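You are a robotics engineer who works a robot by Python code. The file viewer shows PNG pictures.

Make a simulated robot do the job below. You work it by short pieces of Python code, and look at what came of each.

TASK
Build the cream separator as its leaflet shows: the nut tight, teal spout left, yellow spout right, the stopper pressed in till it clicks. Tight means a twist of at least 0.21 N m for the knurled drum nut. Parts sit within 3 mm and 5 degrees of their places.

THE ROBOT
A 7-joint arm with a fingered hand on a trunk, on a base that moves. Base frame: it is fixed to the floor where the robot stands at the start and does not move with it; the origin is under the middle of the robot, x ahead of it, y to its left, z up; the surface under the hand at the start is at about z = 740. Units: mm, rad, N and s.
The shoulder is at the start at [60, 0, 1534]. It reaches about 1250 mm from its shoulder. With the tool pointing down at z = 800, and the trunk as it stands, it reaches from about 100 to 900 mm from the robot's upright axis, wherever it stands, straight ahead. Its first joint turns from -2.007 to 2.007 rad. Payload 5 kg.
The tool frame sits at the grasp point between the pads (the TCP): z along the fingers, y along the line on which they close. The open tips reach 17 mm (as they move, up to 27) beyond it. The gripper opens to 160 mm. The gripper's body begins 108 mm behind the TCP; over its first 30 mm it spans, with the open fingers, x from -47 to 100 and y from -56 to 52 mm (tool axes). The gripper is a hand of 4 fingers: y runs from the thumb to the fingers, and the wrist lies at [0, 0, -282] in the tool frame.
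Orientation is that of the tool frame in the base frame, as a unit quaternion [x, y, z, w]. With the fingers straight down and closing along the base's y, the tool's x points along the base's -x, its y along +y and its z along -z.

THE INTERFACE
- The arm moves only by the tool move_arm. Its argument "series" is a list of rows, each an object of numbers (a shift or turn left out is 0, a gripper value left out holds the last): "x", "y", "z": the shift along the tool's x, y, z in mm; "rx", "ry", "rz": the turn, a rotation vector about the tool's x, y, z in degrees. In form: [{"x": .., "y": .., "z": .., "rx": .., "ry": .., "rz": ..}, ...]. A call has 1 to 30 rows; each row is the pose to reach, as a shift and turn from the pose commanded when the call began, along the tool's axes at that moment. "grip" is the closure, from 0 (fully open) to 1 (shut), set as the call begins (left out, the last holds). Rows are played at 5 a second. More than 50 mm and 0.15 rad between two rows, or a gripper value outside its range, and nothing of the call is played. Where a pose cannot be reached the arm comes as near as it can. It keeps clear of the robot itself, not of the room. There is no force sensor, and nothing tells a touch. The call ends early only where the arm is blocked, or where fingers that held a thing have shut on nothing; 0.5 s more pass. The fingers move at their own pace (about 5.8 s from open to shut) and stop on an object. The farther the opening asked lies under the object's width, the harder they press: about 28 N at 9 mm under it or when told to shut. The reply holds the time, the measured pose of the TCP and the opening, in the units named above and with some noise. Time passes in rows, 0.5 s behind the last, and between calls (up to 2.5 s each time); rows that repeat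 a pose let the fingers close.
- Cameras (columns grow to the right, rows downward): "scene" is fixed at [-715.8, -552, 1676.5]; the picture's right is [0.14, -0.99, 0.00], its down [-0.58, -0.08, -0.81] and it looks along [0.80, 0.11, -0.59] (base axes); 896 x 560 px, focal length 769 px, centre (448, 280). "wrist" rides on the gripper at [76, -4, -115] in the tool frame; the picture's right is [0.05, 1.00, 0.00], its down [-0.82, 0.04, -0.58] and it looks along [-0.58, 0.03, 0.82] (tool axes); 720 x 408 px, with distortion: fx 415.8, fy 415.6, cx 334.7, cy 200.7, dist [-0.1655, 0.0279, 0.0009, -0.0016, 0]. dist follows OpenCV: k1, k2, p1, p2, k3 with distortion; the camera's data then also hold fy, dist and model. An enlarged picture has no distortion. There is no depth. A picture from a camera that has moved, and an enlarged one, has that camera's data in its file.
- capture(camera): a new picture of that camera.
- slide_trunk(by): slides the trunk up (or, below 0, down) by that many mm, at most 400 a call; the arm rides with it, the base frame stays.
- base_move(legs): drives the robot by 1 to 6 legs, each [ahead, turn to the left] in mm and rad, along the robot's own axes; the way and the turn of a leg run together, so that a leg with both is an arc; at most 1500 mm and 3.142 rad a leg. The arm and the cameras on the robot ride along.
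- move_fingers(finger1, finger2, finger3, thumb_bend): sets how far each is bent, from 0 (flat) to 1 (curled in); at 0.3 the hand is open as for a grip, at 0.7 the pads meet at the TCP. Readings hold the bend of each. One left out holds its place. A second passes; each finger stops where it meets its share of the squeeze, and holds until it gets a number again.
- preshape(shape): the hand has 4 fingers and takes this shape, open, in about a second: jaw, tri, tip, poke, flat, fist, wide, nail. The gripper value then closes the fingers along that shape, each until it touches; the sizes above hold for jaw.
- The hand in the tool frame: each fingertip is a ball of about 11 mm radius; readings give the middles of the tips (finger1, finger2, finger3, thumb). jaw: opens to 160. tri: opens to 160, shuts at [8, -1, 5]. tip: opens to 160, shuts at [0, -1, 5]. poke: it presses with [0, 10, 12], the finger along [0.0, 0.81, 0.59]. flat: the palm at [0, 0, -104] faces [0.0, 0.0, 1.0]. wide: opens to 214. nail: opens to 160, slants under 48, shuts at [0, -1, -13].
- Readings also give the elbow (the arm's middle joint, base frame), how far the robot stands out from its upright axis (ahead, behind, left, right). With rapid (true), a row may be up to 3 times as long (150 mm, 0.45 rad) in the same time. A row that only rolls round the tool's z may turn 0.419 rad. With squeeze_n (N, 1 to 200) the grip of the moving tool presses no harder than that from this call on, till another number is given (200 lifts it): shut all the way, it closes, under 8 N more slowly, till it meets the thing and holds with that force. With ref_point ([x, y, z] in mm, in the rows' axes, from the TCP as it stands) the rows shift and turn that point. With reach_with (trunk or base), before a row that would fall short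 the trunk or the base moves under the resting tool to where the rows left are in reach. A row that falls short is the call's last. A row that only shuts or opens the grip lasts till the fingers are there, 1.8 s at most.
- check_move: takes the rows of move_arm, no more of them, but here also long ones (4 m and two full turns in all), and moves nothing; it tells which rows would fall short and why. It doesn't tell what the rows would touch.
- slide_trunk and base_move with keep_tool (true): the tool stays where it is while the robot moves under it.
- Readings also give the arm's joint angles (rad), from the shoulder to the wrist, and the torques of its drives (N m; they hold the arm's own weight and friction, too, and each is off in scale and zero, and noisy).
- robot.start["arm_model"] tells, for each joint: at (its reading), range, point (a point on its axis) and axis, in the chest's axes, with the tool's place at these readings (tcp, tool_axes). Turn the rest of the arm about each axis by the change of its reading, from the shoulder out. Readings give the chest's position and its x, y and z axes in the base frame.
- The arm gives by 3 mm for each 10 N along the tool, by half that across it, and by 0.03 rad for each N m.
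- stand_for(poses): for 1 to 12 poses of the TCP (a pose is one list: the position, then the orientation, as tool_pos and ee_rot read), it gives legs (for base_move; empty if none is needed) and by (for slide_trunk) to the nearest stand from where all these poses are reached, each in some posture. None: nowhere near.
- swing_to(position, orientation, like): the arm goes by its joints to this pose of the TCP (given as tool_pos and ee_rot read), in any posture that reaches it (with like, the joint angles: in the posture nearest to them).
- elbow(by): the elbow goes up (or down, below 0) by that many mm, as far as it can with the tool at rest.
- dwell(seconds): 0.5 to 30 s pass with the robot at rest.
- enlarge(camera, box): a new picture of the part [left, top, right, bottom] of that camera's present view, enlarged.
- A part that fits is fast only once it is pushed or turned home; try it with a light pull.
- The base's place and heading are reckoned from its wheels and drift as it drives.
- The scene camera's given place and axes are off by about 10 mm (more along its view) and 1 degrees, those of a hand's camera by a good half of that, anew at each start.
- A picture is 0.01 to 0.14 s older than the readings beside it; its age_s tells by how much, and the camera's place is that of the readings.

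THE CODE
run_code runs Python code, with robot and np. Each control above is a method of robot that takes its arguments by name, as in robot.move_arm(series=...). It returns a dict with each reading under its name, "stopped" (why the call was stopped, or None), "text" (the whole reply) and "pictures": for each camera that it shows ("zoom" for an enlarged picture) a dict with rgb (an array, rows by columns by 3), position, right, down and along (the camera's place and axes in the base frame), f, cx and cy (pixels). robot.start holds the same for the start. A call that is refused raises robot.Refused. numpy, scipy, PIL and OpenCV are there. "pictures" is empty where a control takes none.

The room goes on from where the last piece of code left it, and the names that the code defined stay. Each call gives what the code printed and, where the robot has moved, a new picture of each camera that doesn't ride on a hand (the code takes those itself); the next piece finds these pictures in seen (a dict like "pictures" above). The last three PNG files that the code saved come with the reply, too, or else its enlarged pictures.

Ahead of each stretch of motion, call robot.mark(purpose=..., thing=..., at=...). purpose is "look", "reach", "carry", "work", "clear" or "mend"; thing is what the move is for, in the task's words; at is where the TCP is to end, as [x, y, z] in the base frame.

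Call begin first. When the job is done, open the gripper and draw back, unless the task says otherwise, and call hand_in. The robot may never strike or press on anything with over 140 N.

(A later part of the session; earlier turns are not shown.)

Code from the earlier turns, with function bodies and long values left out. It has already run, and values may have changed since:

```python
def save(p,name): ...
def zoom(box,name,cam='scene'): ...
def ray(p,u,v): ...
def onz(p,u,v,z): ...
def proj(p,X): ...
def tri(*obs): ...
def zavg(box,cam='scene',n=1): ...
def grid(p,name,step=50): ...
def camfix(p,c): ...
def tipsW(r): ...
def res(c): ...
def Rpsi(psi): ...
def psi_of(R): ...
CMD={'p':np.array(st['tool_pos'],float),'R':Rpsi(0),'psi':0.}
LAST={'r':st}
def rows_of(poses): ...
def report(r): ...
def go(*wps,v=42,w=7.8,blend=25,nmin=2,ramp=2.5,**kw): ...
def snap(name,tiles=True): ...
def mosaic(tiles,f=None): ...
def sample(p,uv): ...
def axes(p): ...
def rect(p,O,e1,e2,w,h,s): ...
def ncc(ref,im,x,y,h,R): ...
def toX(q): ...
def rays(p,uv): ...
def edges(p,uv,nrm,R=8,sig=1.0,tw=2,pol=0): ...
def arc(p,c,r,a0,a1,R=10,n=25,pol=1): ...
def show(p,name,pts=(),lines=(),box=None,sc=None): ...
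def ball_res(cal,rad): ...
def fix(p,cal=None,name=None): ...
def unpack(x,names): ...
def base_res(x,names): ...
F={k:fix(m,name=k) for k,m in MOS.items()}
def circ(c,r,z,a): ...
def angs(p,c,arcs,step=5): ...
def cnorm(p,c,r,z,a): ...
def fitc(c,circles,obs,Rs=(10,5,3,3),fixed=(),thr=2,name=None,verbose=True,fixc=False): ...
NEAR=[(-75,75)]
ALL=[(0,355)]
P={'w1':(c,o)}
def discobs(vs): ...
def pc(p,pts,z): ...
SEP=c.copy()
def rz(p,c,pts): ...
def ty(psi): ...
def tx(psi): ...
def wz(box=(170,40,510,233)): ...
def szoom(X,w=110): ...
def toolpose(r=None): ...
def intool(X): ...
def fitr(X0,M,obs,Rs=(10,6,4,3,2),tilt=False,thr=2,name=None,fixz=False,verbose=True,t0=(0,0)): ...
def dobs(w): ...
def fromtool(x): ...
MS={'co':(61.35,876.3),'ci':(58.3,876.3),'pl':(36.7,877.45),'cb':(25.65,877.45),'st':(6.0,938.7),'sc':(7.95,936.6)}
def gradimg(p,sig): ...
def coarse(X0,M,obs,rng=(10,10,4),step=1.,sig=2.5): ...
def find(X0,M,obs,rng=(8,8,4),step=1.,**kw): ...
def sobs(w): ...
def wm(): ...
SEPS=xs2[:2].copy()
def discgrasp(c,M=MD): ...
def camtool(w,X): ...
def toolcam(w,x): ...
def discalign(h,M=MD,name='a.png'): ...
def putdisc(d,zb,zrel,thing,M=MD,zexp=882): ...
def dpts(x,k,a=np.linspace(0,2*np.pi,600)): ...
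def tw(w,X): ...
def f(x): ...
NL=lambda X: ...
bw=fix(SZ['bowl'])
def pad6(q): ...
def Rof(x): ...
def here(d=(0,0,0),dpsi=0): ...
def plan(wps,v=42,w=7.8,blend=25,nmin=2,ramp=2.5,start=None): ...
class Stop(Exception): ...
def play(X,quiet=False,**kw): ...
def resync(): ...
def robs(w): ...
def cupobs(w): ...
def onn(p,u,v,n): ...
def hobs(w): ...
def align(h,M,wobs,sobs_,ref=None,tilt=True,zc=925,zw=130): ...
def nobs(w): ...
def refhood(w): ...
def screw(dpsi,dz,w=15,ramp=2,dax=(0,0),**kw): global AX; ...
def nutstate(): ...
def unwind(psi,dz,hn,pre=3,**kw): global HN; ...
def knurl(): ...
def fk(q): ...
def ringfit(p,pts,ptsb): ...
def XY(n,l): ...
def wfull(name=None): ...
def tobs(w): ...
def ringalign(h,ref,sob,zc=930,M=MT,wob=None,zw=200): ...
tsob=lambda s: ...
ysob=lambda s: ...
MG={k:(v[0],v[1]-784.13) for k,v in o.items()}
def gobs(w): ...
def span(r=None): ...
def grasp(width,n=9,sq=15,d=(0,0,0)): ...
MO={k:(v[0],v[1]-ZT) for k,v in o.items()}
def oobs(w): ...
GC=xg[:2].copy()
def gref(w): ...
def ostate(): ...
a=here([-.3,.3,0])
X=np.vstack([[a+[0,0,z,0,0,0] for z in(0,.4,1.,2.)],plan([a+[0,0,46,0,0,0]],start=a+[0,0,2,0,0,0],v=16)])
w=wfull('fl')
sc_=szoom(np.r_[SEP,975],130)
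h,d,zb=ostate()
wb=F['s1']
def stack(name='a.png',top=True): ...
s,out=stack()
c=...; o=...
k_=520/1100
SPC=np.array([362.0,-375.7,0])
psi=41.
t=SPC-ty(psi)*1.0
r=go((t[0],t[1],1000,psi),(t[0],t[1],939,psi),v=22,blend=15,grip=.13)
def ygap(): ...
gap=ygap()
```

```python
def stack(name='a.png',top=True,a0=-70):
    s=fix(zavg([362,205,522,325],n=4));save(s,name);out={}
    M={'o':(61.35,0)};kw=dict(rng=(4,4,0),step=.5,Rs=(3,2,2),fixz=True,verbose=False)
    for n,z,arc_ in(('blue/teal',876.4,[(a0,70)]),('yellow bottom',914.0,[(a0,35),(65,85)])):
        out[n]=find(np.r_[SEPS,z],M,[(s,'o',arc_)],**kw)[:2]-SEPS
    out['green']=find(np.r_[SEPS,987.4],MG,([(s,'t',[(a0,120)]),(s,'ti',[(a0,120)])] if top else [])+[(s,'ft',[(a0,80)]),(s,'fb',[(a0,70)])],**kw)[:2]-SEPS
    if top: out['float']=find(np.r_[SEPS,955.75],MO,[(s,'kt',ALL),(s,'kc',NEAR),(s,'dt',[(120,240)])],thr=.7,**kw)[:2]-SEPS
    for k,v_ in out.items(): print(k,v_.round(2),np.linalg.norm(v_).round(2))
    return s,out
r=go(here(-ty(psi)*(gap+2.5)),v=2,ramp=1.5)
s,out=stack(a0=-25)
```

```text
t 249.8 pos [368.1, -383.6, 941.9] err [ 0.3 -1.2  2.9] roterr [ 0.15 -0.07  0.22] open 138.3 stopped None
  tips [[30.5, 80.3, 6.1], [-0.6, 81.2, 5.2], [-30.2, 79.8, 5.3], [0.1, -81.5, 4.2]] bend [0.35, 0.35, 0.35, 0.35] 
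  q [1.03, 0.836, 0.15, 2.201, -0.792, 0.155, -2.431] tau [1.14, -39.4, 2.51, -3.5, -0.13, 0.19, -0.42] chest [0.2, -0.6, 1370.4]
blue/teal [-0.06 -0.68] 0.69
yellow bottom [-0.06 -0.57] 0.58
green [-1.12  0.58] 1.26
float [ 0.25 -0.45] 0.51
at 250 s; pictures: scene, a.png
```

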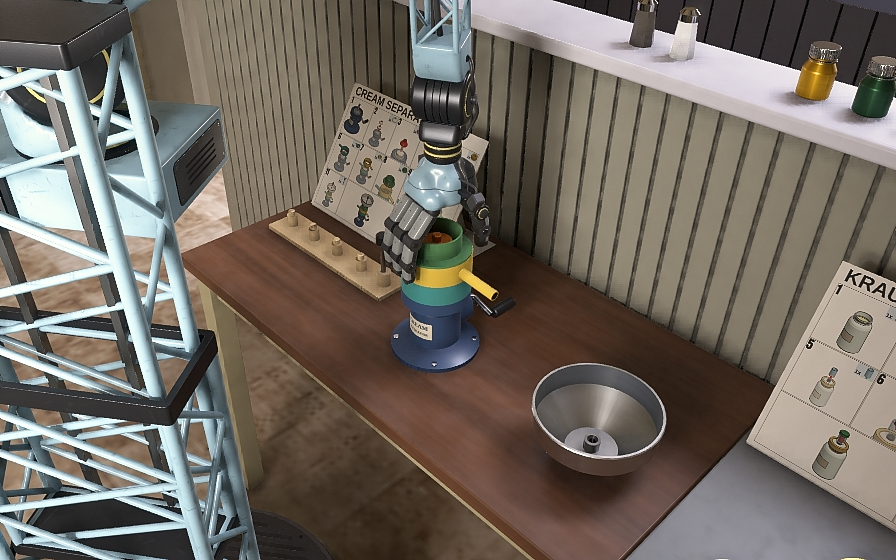

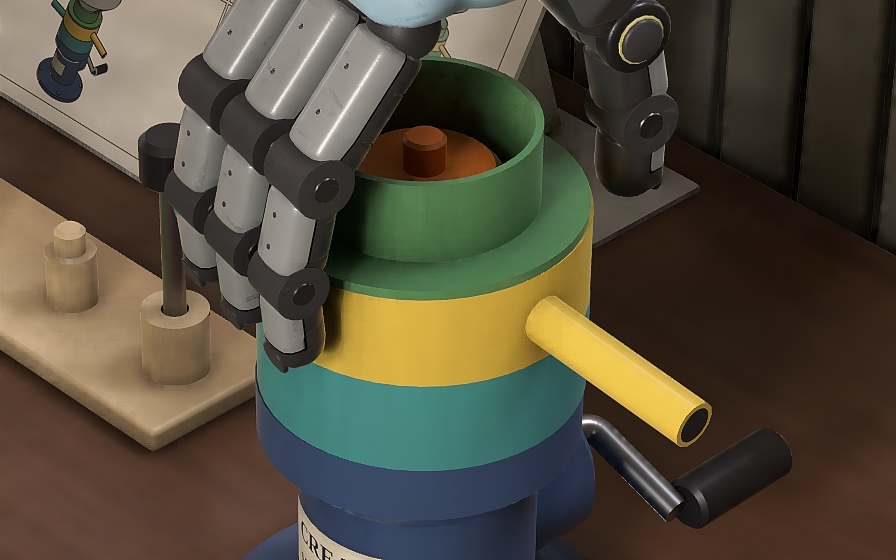

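```python
c,o=P['bowl'];MB={k:(v[0],v[1]-754.8) for k,v in o.items()}
g=np.r_[c+[-8,-2.5],754.8-4.5+20.7]
a=here(ty(psi)*7)
X=plan([a,a+[0,0,85,0,0,0],(g[0]+25,g[1]+35,1010,5,-2),(*g[:2],900,0,-2),(*g[:2],g[2]+30,0,-2)],blend=[4,15,70,40],ramp=3.5,v=32)
X=np.vstack([[a-np.r_[ty(psi)*2,0,0,0]],X[1:]])
ck=robot.check_move(series=rows_of([(x[:3],Rof(x)) for x in X]));print(len(X),ck['text']);assert 'every row' in ck['text']
robot.mark(purpose='reach',thing='milk bowl',at=g.tolist())
r=play(X,grip=.76);psi=0.
def bobs(w): return [(w,'bt',ALL),(w,'bi',ALL),(w,'f',[(-60,60),(140,220)]),(w,'k',[(150,210)]),(w,'ri',[(150,210)])]
w=wfull('bw');show(w,'b.png',sc=.5)
x=find(toolcam(w,[0,-2,51]),MB,bobs(w)[:3],rng=(8,8,4),name='a.png');h=camtool(w,x[:3]);print(h,CMD['R'].apply(h))
s,out=stack('c.png')
```

```text
22 every row is in reach
fingertips at the last pose, as now bent (base frame): [[114.0, -583.0, 800.0], [144.0, -582.0, 800.0], [174.0, -583.0, 800.0], [144.0, -745.0, 796.0]]
t 254.8 pos [144.7, -663.9, 801.3] err [ 1.9 -1.6  0.3] roterr [ 0.06 -0.01  0.46] open 39.1 stopped None
  tips [[29.3, 30.0, 6.2], [-0.3, 30.3, 6.3], [-30.6, 29.8, 6.1], [-0.4, -32.3, 3.6]] bend [0.6, 0.6, 0.6, 0.6] 
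  q [1.609, 1.232, 0.22, 1.585, -0.525, 0.421, -2.618] tau [0.47, -50.56, 4.52, -6.35, -0.18, 0.22, -0.29] chest [0.7, 0.1, 1368.5]
fit [ 144.37 -663.49  750.28    0.      0.  ] in 1.0 226 tool [ 0.34 -1.42 51.  ]
[-0.0098 -1.659  51.5267] [  0.0098   0.1403 -51.5533]
blue/teal [ 0.12 -0.79] 0.79
yellow bottom [ 0.36 -1.  ] 1.06
green [ 0.46 -0.77] 0.9
float [ 1.79 -1.7 ] 2.47
at 255 s; pictures: scene, b.png, a.png, c.png
```

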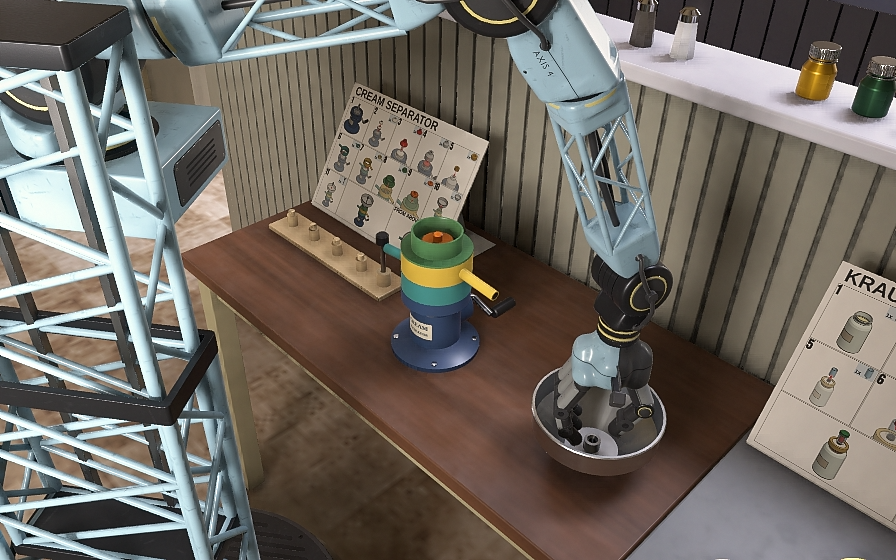

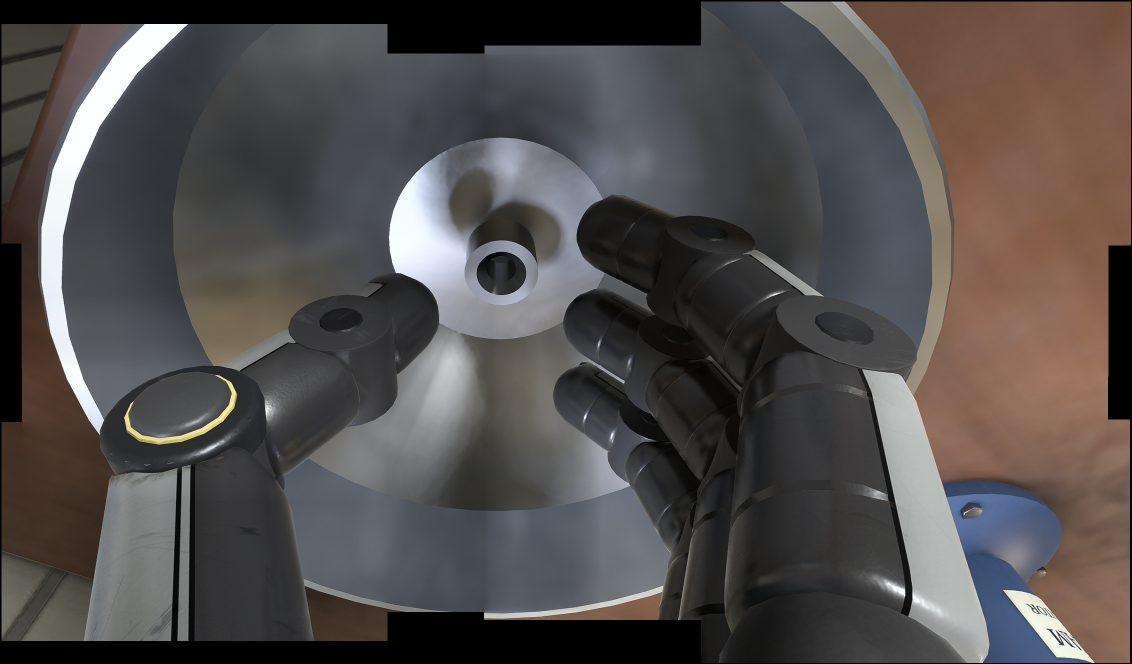

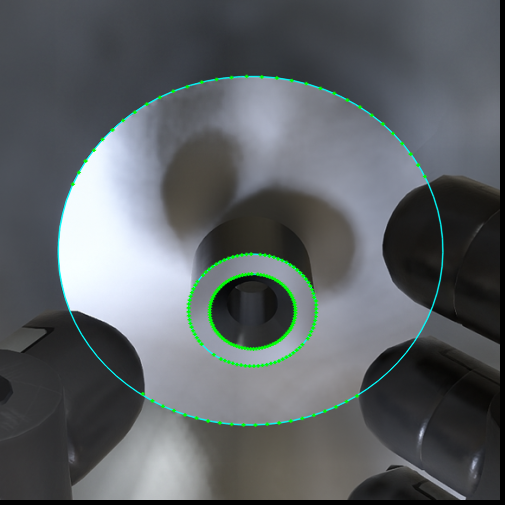

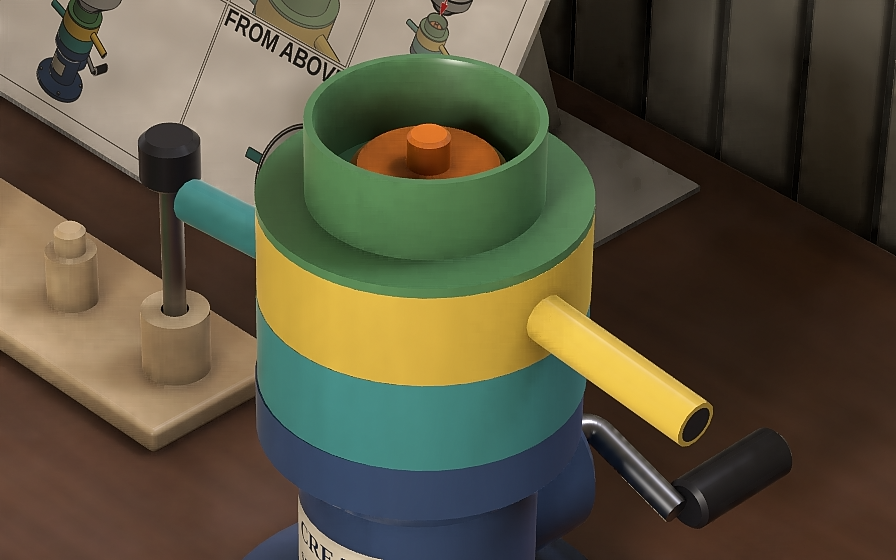

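```python
OUT0=dict(out)
r=robot.move_fingers(finger1=.71,finger3=.71);LAST['r']=r;report(r)
assert r['fingertips'][0][1]<20 and r['fingertips'][2][1]<20 and r['fingertips'][1][1]>27
r=go(here([0,.6,-10]),here([0,.6,-31.0]),v=9,ramp=2)
w=wfull('bw');show(w,'b.png',sc=.5)
def bobs(w): return [(w,'bt',[(-50,50),(130,230)]),(w,'bi',ALL),(w,'f',[(20,70),(170,200)])]
x=find(toolcam(w,[0,-1.5,20.6]),MB,bobs(w),rng=(4,4,3),name='a.png');h=camtool(w,x[:3]);print(h,CMD['R'].apply(h),CMD['R'].apply(r['fingertips']));save(szoom(np.r_[c,790],190),'c.png')
```

```text
t 255.7 pos [144.8, -664.0, 801.4] err [ 2.  -1.7  0.4] roterr [ 0.06 -0.01  0.46] open 50.3 stopped None
  tips [[30.5, 25.6, 7.2], [-0.3, 30.3, 6.3], [-29.0, 25.1, 7.0], [-0.4, -32.3, 3.6]] bend [0.62, 0.6, 0.62, 0.6] 
  q [1.607, 1.23, 0.22, 1.585, -0.525, 0.419, -2.618] tau [0.34, -50.03, 4.29, -7.28, -0.1, 0.36, -0.35] chest [0.7, -0.1, 1368.5]
Traceback (most recent call last):
  File "code94", line 3, in <module>
    assert r['fingertips'][0][1]<20 and r['fingertips'][2][1]<20 and r['fingertips'][1][1]>27
           ^^^^^^^^^^^^^^^^^^^^^^^^^^^^^^^^^^^^^^^^^^^^^^^^^^^^^^^^^^^^^^^^^^^^^^^^^^^^^^^^^^
AssertionError
at 256 s; pictures: scene
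```

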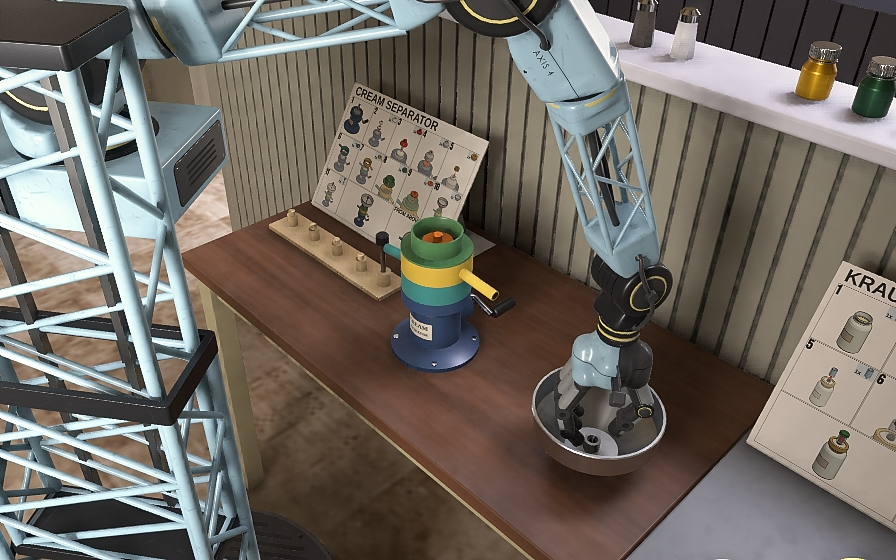

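```python
r=go(here([0,.6,-10]),here([0,.6,-22.0]),v=6,ramp=2,squeeze_n=200)
assert r['fingertips'][0][1]<18 and r['fingertips'][2][1]<18 and r['fingertips'][1][1]>27
r=go(here([0,0,-9.0]),v=5,ramp=1)
w=wfull('bw');show(w,'b.png',sc=.5)
def bobs(w): return [(w,'bt',[(-50,50),(130,230)]),(w,'bi',ALL),(w,'f',[(20,70),(170,200)])]
x=find(toolcam(w,[0,-1.5,20.6]),MB,bobs(w),rng=(4,4,3),name='a.png');h=camtool(w,x[:3]);print(h,CMD['R'].apply(h),CMD['R'].apply(r['fingertips']));save(szoom(np.r_[c,790],190),'c.png')
```

```text
t 257.2 pos [143.9, -662.5, 780.1] err [ 1.1 -0.8  1.1] roterr [ 0.06 -0.01  0.46] open 35.5 stopped None
  tips [[29.3, 8.7, 4.7], [-0.3, 30.3, 6.3], [-30.4, 10.2, 4.9], [-0.4, -32.3, 3.6]] bend [0.71, 0.6, 0.71, 0.6] 
  q [1.602, 1.269, 0.211, 1.56, -0.532, 0.405, -2.615] tau [0.48, -50.54, 3.78, -6.8, -0.1, 0.36, -0.38] chest [0.7, -0.1, 1368.5]
t 258.1 pos [142.7, -662.5, 771.6] err [-0.1 -0.8  1.6] roterr [ 0.06 -0.01  0.46] open 35.5 stopped None
  tips [[29.3, 8.7, 4.7], [-0.3, 30.3, 6.3], [-30.4, 10.2, 4.9], [-0.4, -32.3, 3.6]] bend [0.71, 0.6, 0.71, 0.6] 
  q [1.6, 1.285, 0.209, 1.548, -0.534, 0.4, -2.613] tau [-0.06, -50.43, 3.91, -5.48, -0.07, 0.32, -0.27] chest [0.7, -0.1, 1368.5]
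fit [ 143.99 -661.81  750.32    0.      0.  ] in 0.99 161 tool [-1.29 -0.09 21.29]
[-0.1391 -1.7438 21.1306] [  0.1391  -1.0052 -21.1785] [[-29.3      8.8587  -4.3935]
 [  0.3     30.5014  -5.2387]
 [ 30.4     10.3648  -4.541 ]
 [  0.4    -32.1547  -4.7251]]
at 258 s; pictures: scene, b.png, a.png, c.png
```

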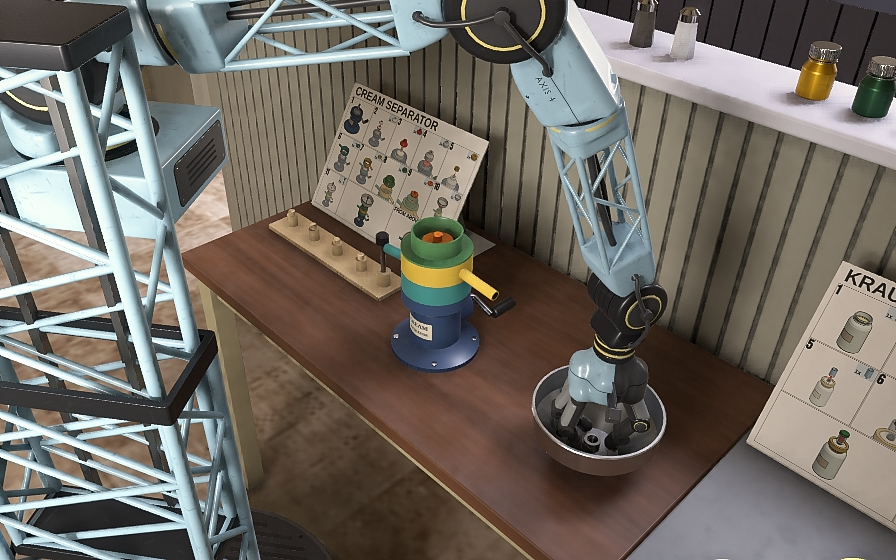

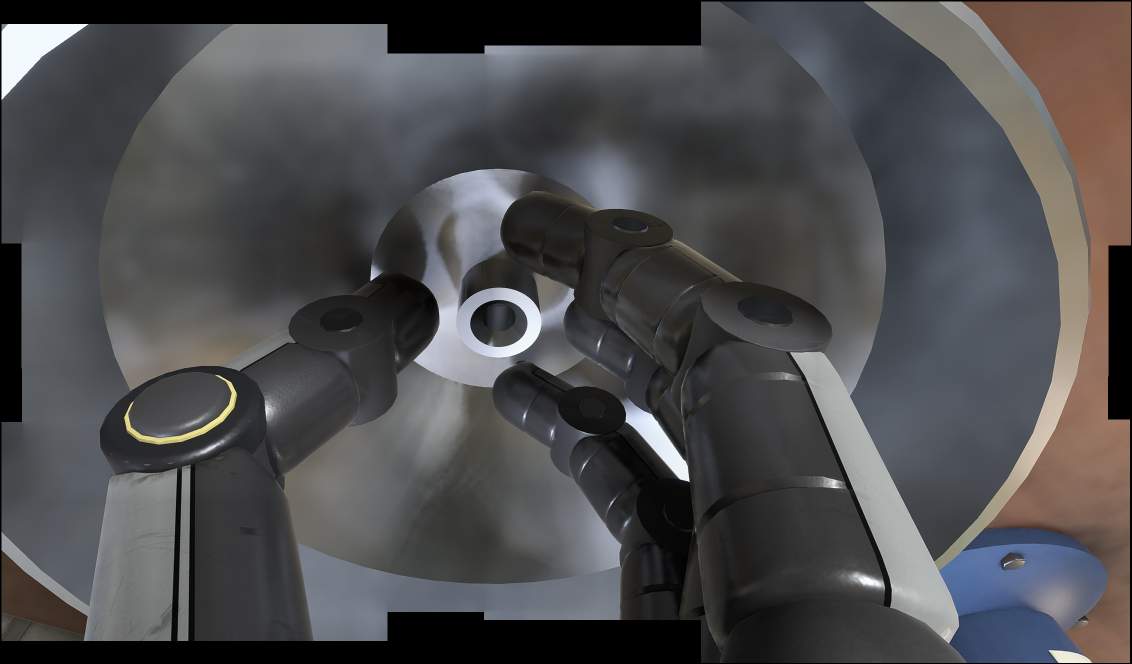

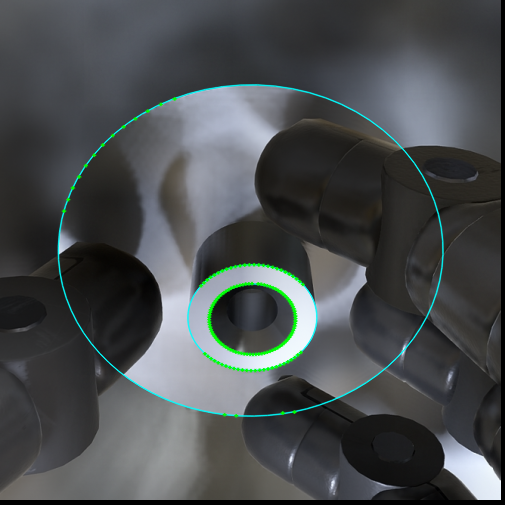

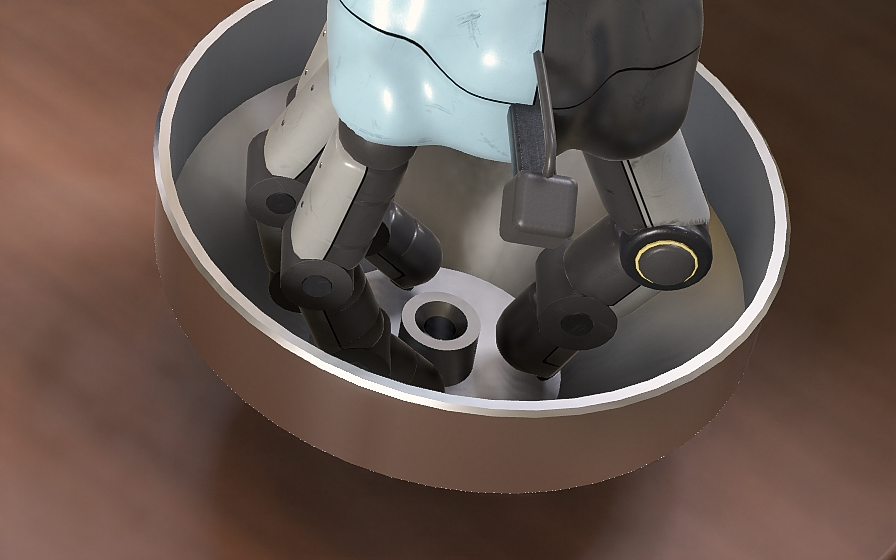

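```python
r=play(np.array([here([0,0,-1.1])]),quiet=True)
r=robot.move_fingers(finger2=.74,thumb_bend=.74);LAST['r']=r;report(r);print(25.8+23.3-span())
if 25.8+23.3-span()<5:
    r=robot.dwell(seconds=.8);LAST['r']=r;report(r);print(25.8+23.3-span())
def bobs(w): return [(w,'bt',[(-50,50),(130,230)]),(w,'bi',ALL),(w,'f',[(20,70)]),(w,'k',[(45,100),(150,200),(255,310)]),(w,'ri',[(270,315)])]
w=wfull('bw');show(w,'b.png',sc=.5)
x=find(toolcam(w,h),MB,bobs(w),rng=(3,3,3),name='a.png',tilt=True);h=camtool(w,x[:3]);print(h);TB0=x[3:].copy()
```

```text
t 259.7 pos [142.5, -662.9, 771.1] err [-0.3 -1.2  2.2] roterr [ 0.06 -0.01  0.34] open 23.3 stopped None
  tips [[29.3, 8.7, 4.7], [0.2, 25.4, 8.1], [-30.4, 10.2, 4.9], [-0.5, -14.8, 4.9]] bend [0.71, 0.62, 0.71, 0.69] 
  q [1.602, 1.286, 0.209, 1.545, -0.534, 0.403, -2.615] tau [0.9, -49.1, 4.32, -5.35, 0.11, 0.49, -0.36] chest [0.7, -0.0, 1368.5]
8.766763085514697
fit [ 141.04 -658.75  751.62    1.75   -0.19] in 0.72 74 tool [ 1.43  3.45 19.62]
[ 2.7076  1.7488 19.4712]
at 260 s; pictures: scene, b.png, a.png
```

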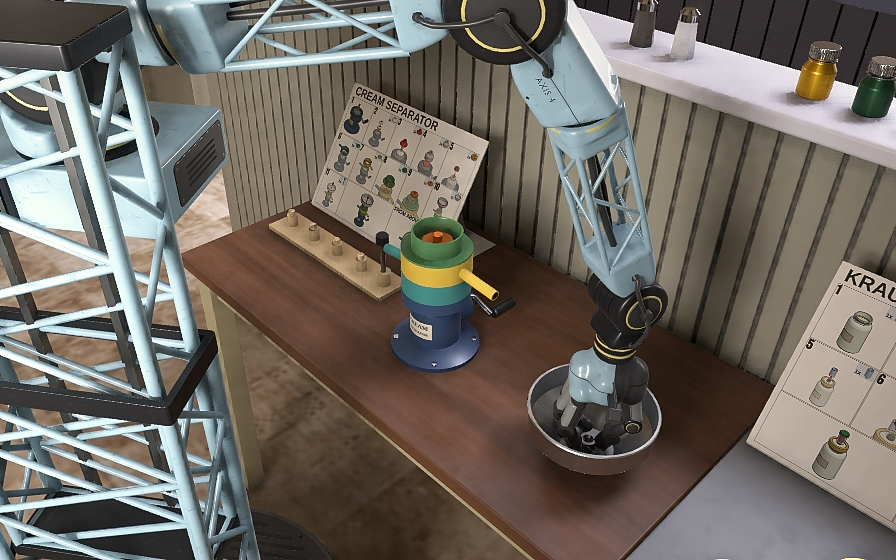

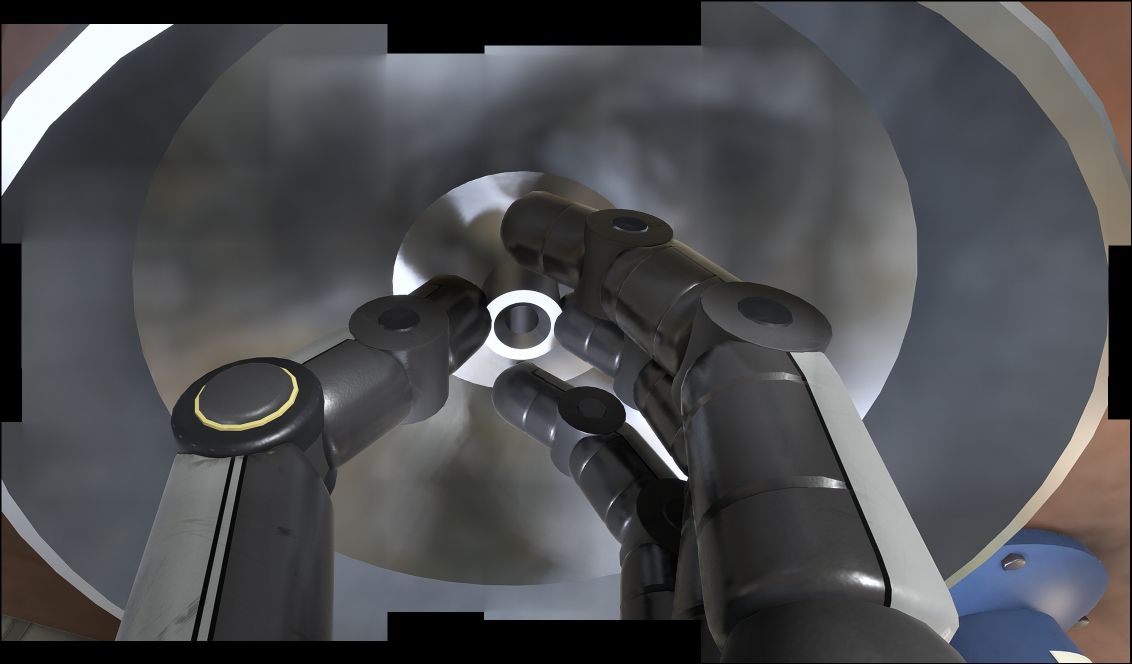

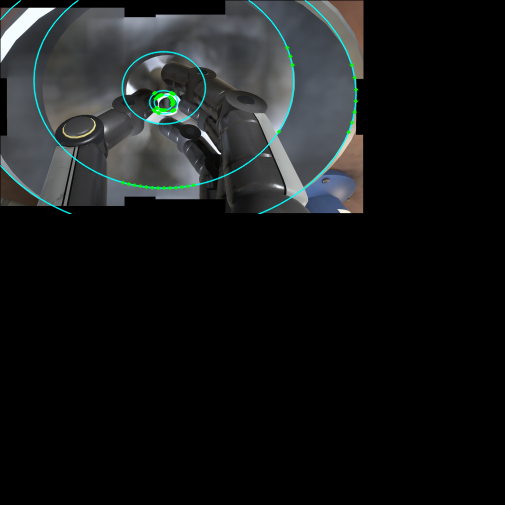

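```python
def bobs(w): return [(w,'bt',[(-50,50),(130,230)]),(w,'bi',ALL),(w,'f',[(0,70)]),(w,'k',[(45,100),(165,190),(255,305)])]
def bfit(h,rng=(3,3,3)):
    w=wfull('bw');show(w,'b.png',sc=.5)
    x=find(toolcam(w,h),MB,bobs(w)[:3],rng=rng,verbose=False);x=fitr(x[:3],MB,bobs(w),Rs=(25,15,8,4,3,2),tilt=True,name='a.png');hh=camtool(w,x[:3]);print('in hand',hh);return w,x,hh
w,x,h=bfit([-.3,5.5,20.5]);TB0=x[3:].copy()
robot.mark(purpose='carry',thing='milk bowl',at=[362,-382,1012])
r=go(here([0,0,16]),v=5,ramp=2.5)
w,x,h=bfit(h);save(szoom(np.r_[c,800],200),'c.png')
```

```text
fit [ 144.17 -655.07  750.1    -0.07   -0.14] in 0.97 196 tool [-1.71  7.06 21.27]
in hand [-0.4451  5.3557 21.1204]
t 261.0 pos [143.2, -662.7, 785.7] err [ 0.4 -1.   0.8] roterr [-0.17 -0.12  0.34] open 23.3 stopped None
  tips [[29.3, 8.7, 4.7], [0.2, 25.4, 8.1], [-30.4, 10.2, 4.9], [-0.5, -14.8, 4.9]] bend [0.71, 0.62, 0.71, 0.69] 
  q [1.606, 1.257, 0.215, 1.569, -0.534, 0.407, -2.611] tau [1.13, -51.98, 4.81, -7.25, -0.01, 0.33, -0.51] chest [0.7, -0.2, 1368.4]
fit [ 143.55 -656.34  765.62   -1.49   -0.03] in 0.96 197 tool [-0.35  5.71 20.28]
in hand [-0.4071  5.1674 21.4546]
at 261 s; pictures: scene, b.png, a.png, c.png
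```

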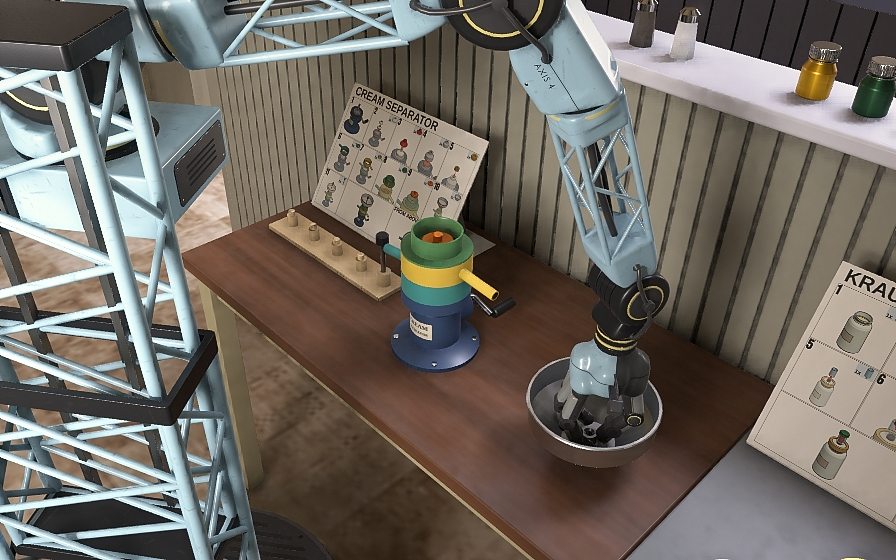

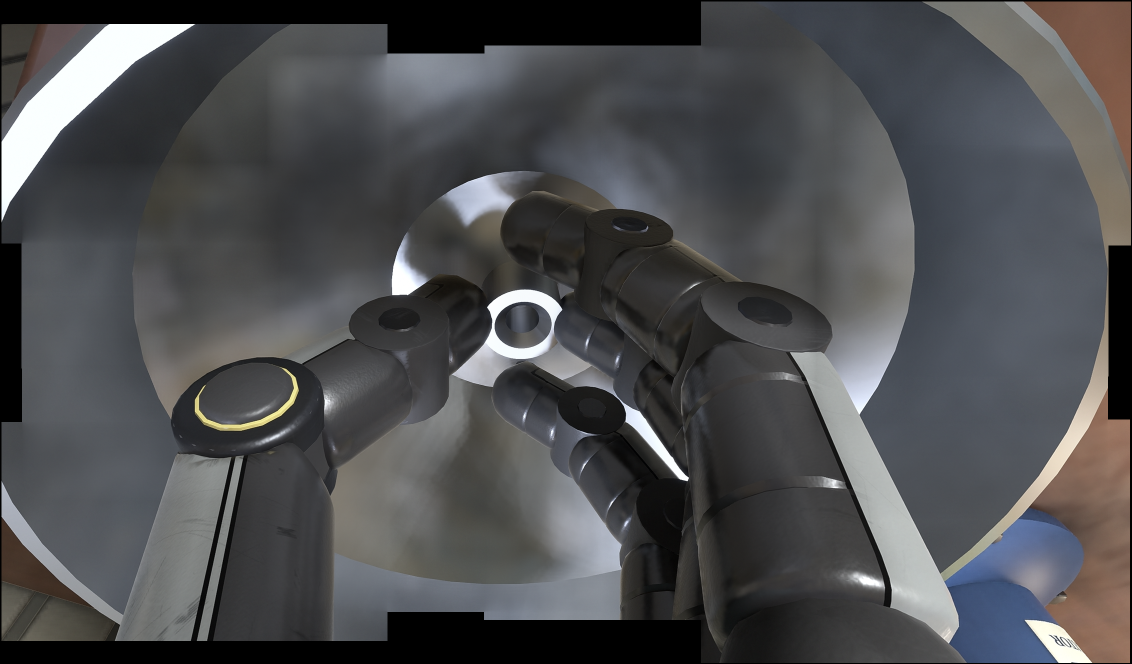

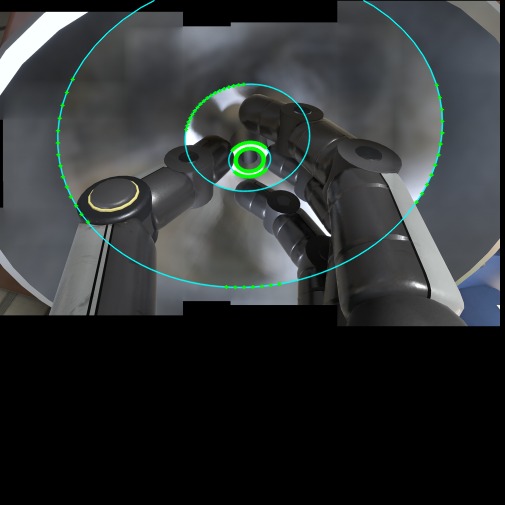

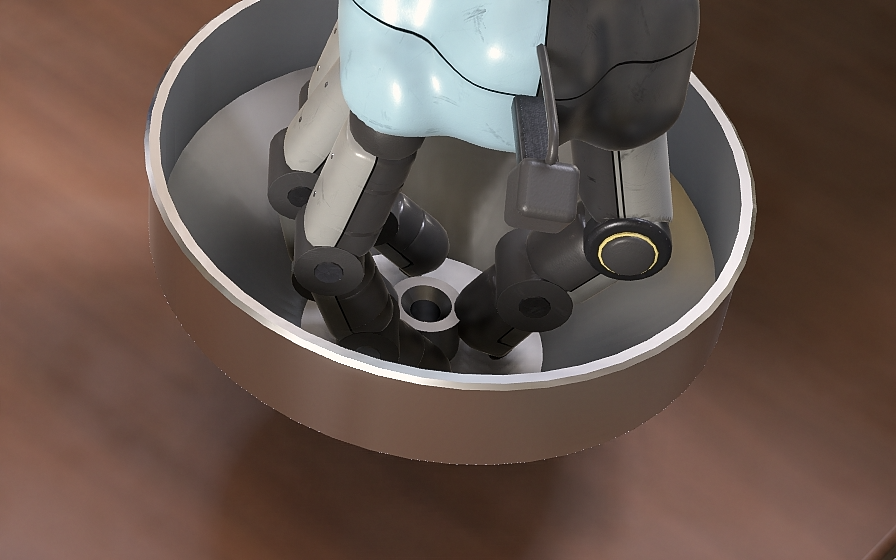

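```python
SPC=np.array([361.8,-375.6,0]);tl=-3.4;t=SPC-Rof([0,0,0,psi,tl,0]).apply(h)
X=plan([np.r_[CMD['p']+[0,0,265],psi,tl],(t[0]-4,t[1]-5,1052,psi,tl),(t[0],t[1],1025,psi,tl)],blend=[90,22],ramp=4.5,v=30)
ck=robot.check_move(series=rows_of([(x[:3],Rof(x)) for x in X]));print(len(X),ck['text']);assert 'every row' in ck['text']
r=play(X)
w,x,h=bfit(h);sc_=szoom(np.r_[SEP,1020],260);save(sc_,'c.png')
```

```text
24 every row is in reach
fingertips at the last pose, as now bent (base frame): [[332.0, -375.0, 1022.0], [362.0, -356.0, 1022.0], [392.0, -373.0, 1022.0], [362.0, -397.0, 1021.0]]
t 266.2 pos [362.4, -381.8, 1026.2] err [1.  0.2 1.2] roterr [0.27 0.1  0.35] open 23.4 stopped None
  tips [[29.3, 8.7, 4.7], [0.2, 25.4, 8.1], [-30.4, 10.2, 4.9], [-0.5, -14.8, 4.9]] bend [0.71, 0.62, 0.71, 0.69] 
  q [1.171, 0.674, 0.286, 2.22, -0.422, 0.351, -2.114] tau [0.94, -38.24, 4.55, -6.39, -0.04, 0.17, -0.13] chest [0.8, 0.1, 1368.7]
fit [ 362.51 -375.57 1005.93    0.07    0.11] in 0.97 195 tool [-0.19  4.92 20.63]
in hand [-0.3979  5.1979 21.4407]
at 266 s; pictures: scene, b.png, a.png, c.png
```

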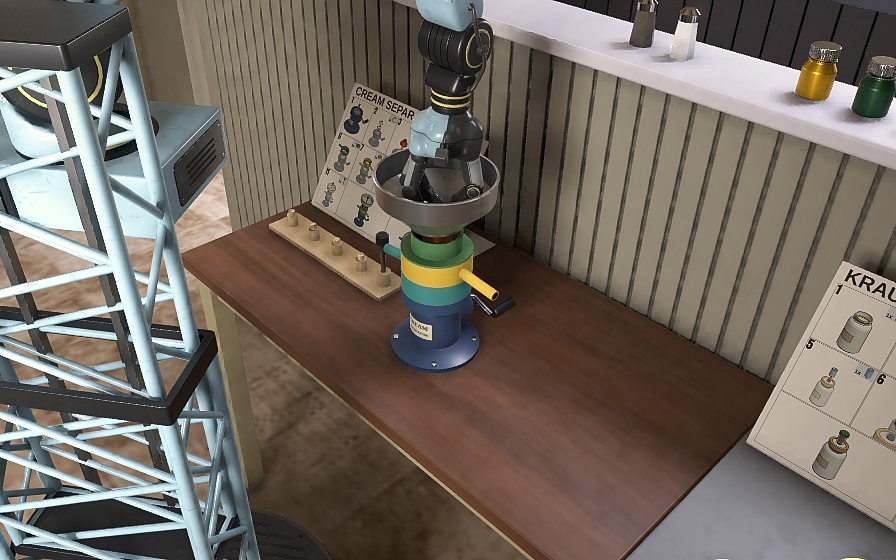

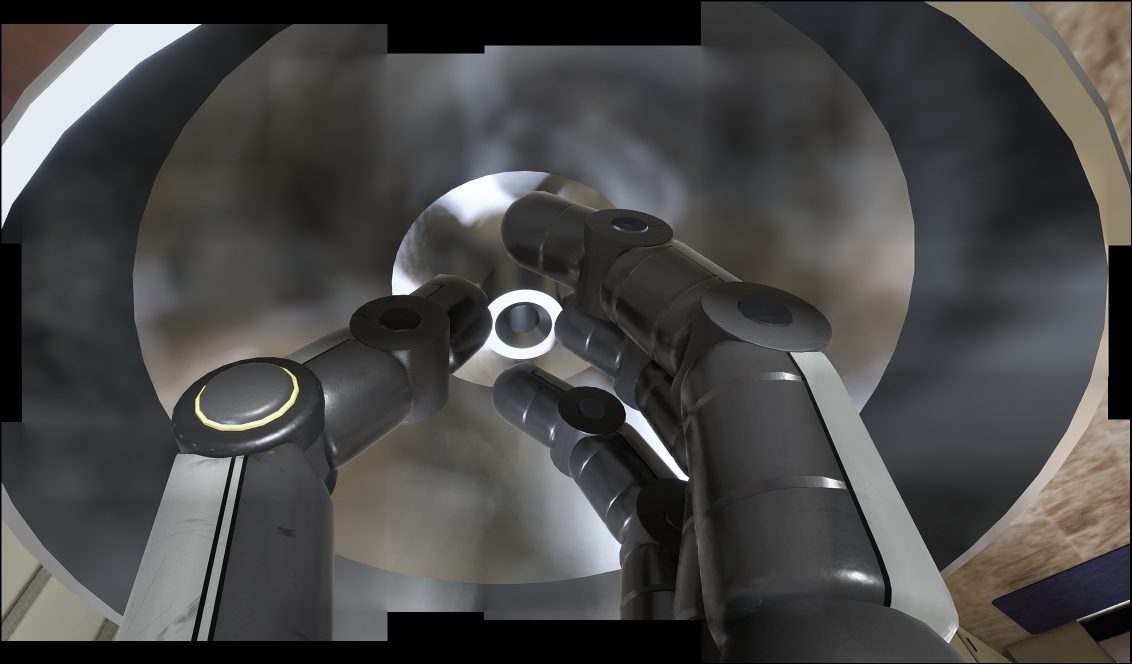

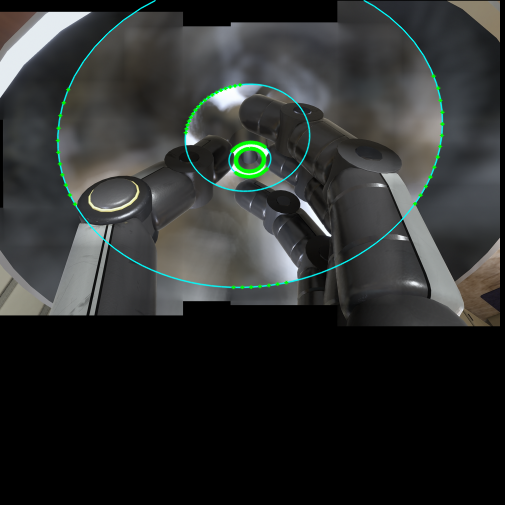

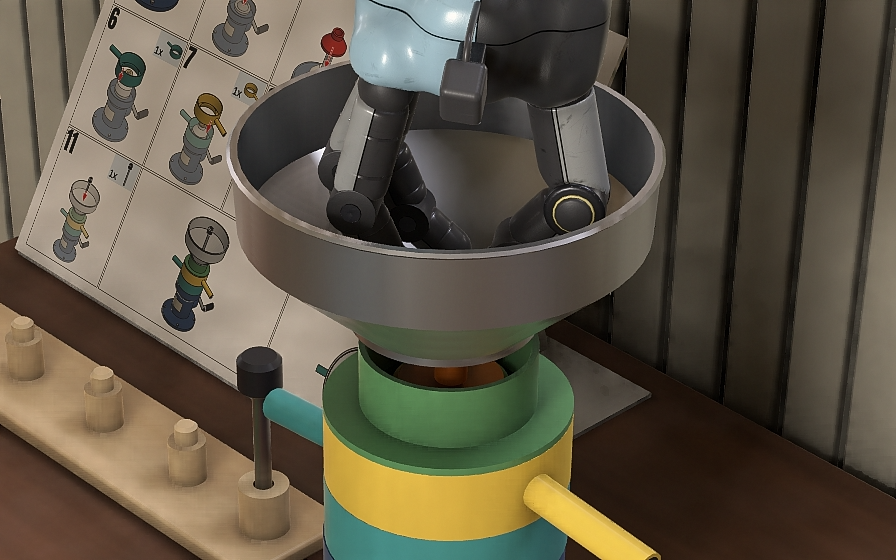

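```python
import inspect
sc_=szoom(np.r_[SEPS,1040],200)
x=find(np.r_[SEPS,1006.5],MB,[(sc_,'ri',[(-110,110)]),(sc_,'ro',[(-110,110)])],rng=(5,5,0),fixz=True,name='a.png')
print(x[:2]-SEPS)
show(sc_,'b.png')
s,o=stack('c.png',top=False)
```

```text
fit [ 367.2  -373.23 1006.5     0.      0.  ] in 0.97 110 tool [-4.89  7.26 20.2 ]
[0.0737 1.7801]
blue/teal [ 0.13 -0.79] 0.8
yellow bottom [ 0.35 -1.01] 1.07
green [ 0.49 -0.77] 0.91
at 266 s; pictures: a.png, b.png, c.png
```

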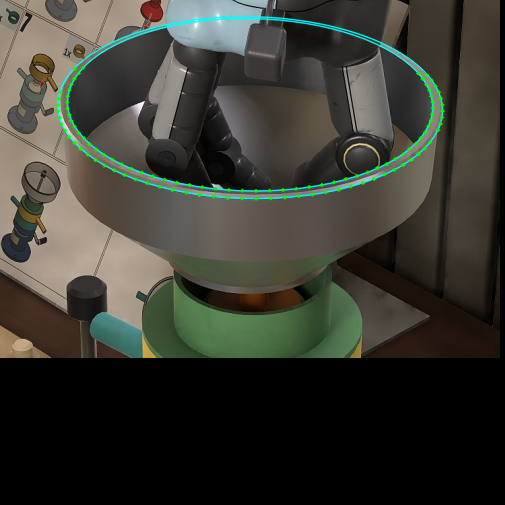

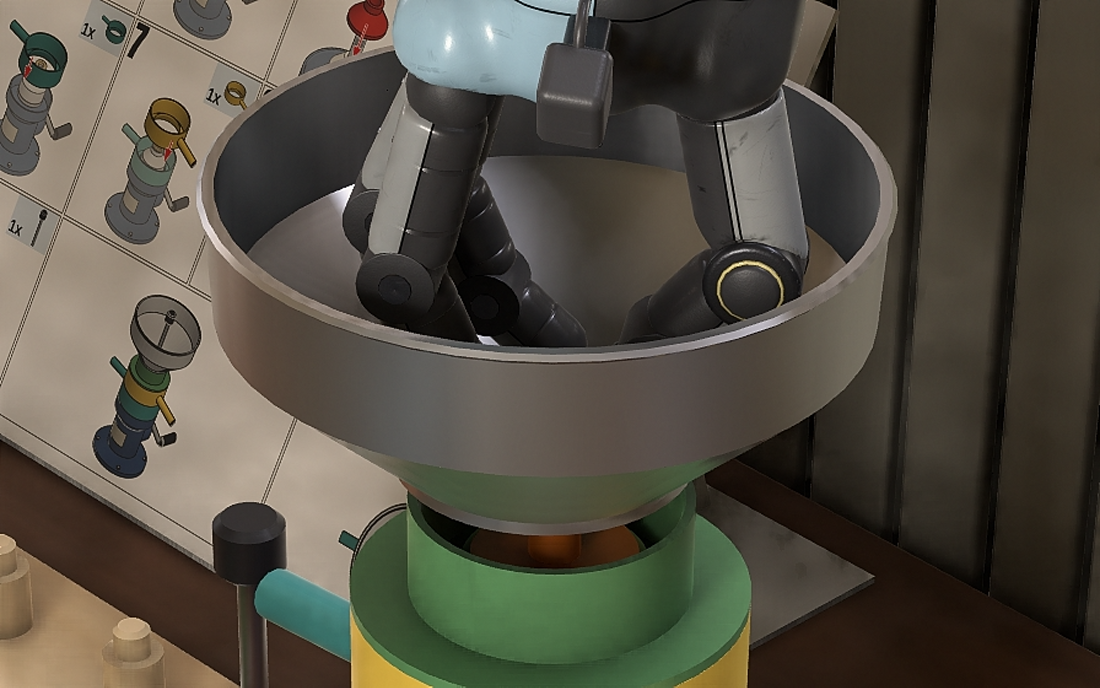

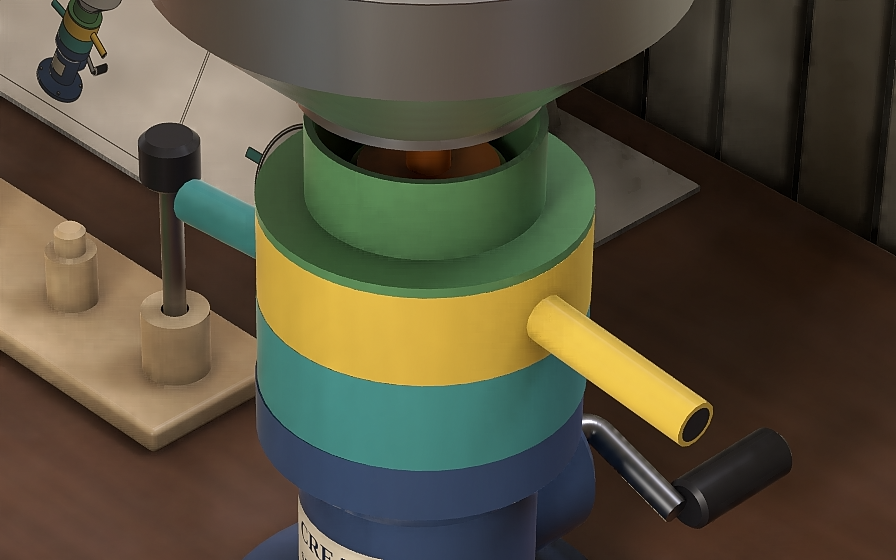

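```python
robot.mark(purpose='carry',thing='milk bowl',at=[361.4,-383.5,1012])
go(here((0,-1.5,-3)),here((0,-1.5,-10.5)),v=3,blend=2)
w,x,hh=bfit(h)
s,o=stack('c.png',top=False)
```

```text
t 267.5 pos [362.3, -383.5, 1016.0] err [0.9 0.  1.5] roterr [0.27 0.1  0.35] open 23.4 stopped None
  tips [[29.3, 8.7, 4.7], [0.2, 25.4, 8.1], [-30.4, 10.2, 4.9], [-0.5, -14.8, 4.9]] bend [0.71, 0.62, 0.71, 0.69] 
  q [1.164, 0.695, 0.274, 2.211, -0.431, 0.335, -2.11] tau [1.33, -39.21, 2.85, -5.43, -0.08, 0.1, -0.21] chest [1.0, -0.0, 1368.7]
fit [ 362.72 -378.35  995.81    0.11   -0.14] in 0.97 195 tool [-0.49  3.84 20.48]
in hand [-0.4316  5.2007 21.4519]
blue/teal [ 0.12 -0.78] 0.79
yellow bottom [ 0.36 -1.  ] 1.06
green [ 0.48 -0.78] 0.92
at 268 s; pictures: scene, b.png, a.png, c.png
```

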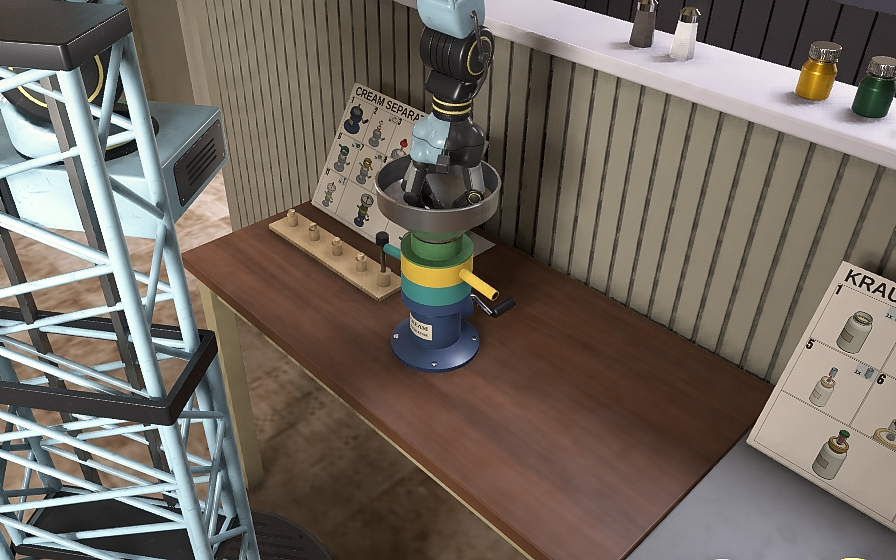

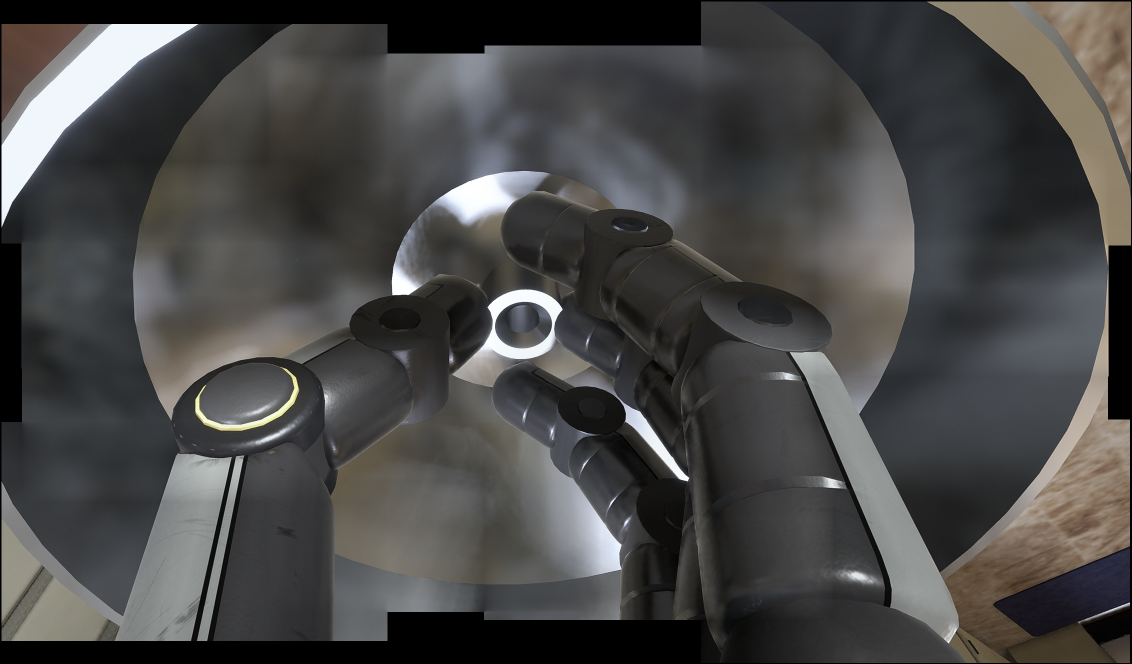

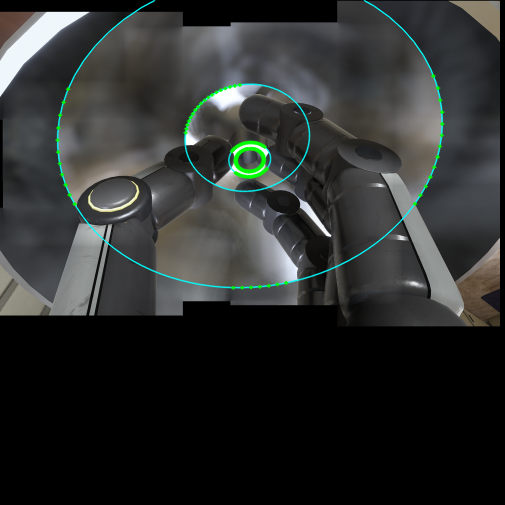

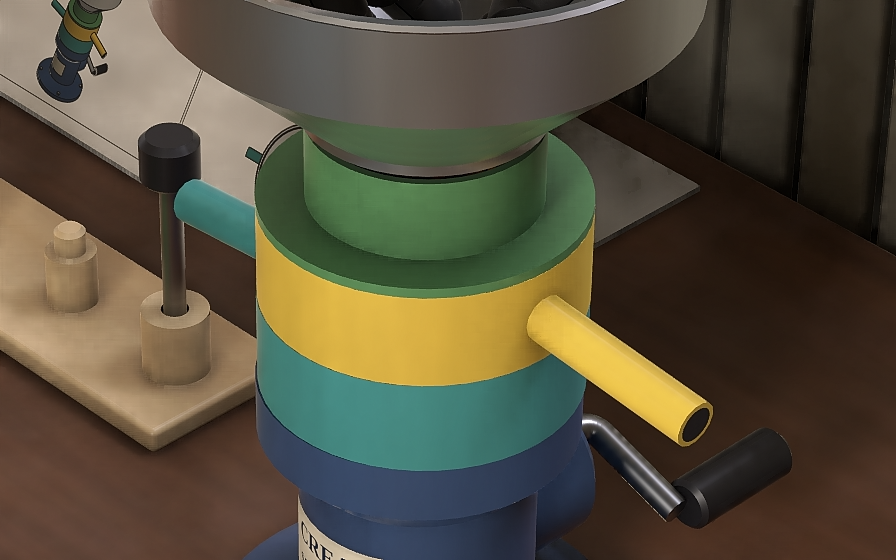

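```python
def bscene(z,name=None):
    sc_=szoom(np.r_[SEPS,1040],200)
    x=find(np.r_[SEPS,z],MB,[(sc_,'ri',[(-110,110)]),(sc_,'ro',[(-110,110)])],rng=(5,5,0),fixz=True,name=name)
    print('bowl',(x[:2]-SEPS).round(2));return x
bscene(996.3,'a.png')
g_=szoom(np.r_[SEPS,985],80);show(g_,'b.png')
```

```text
fit [ 366.96 -375.58  996.3     0.      0.  ] in 0.97 110 tool [-4.74  6.61 20.16]
bowl [-0.17 -0.58]
at 268 s; pictures: a.png, b.png
```

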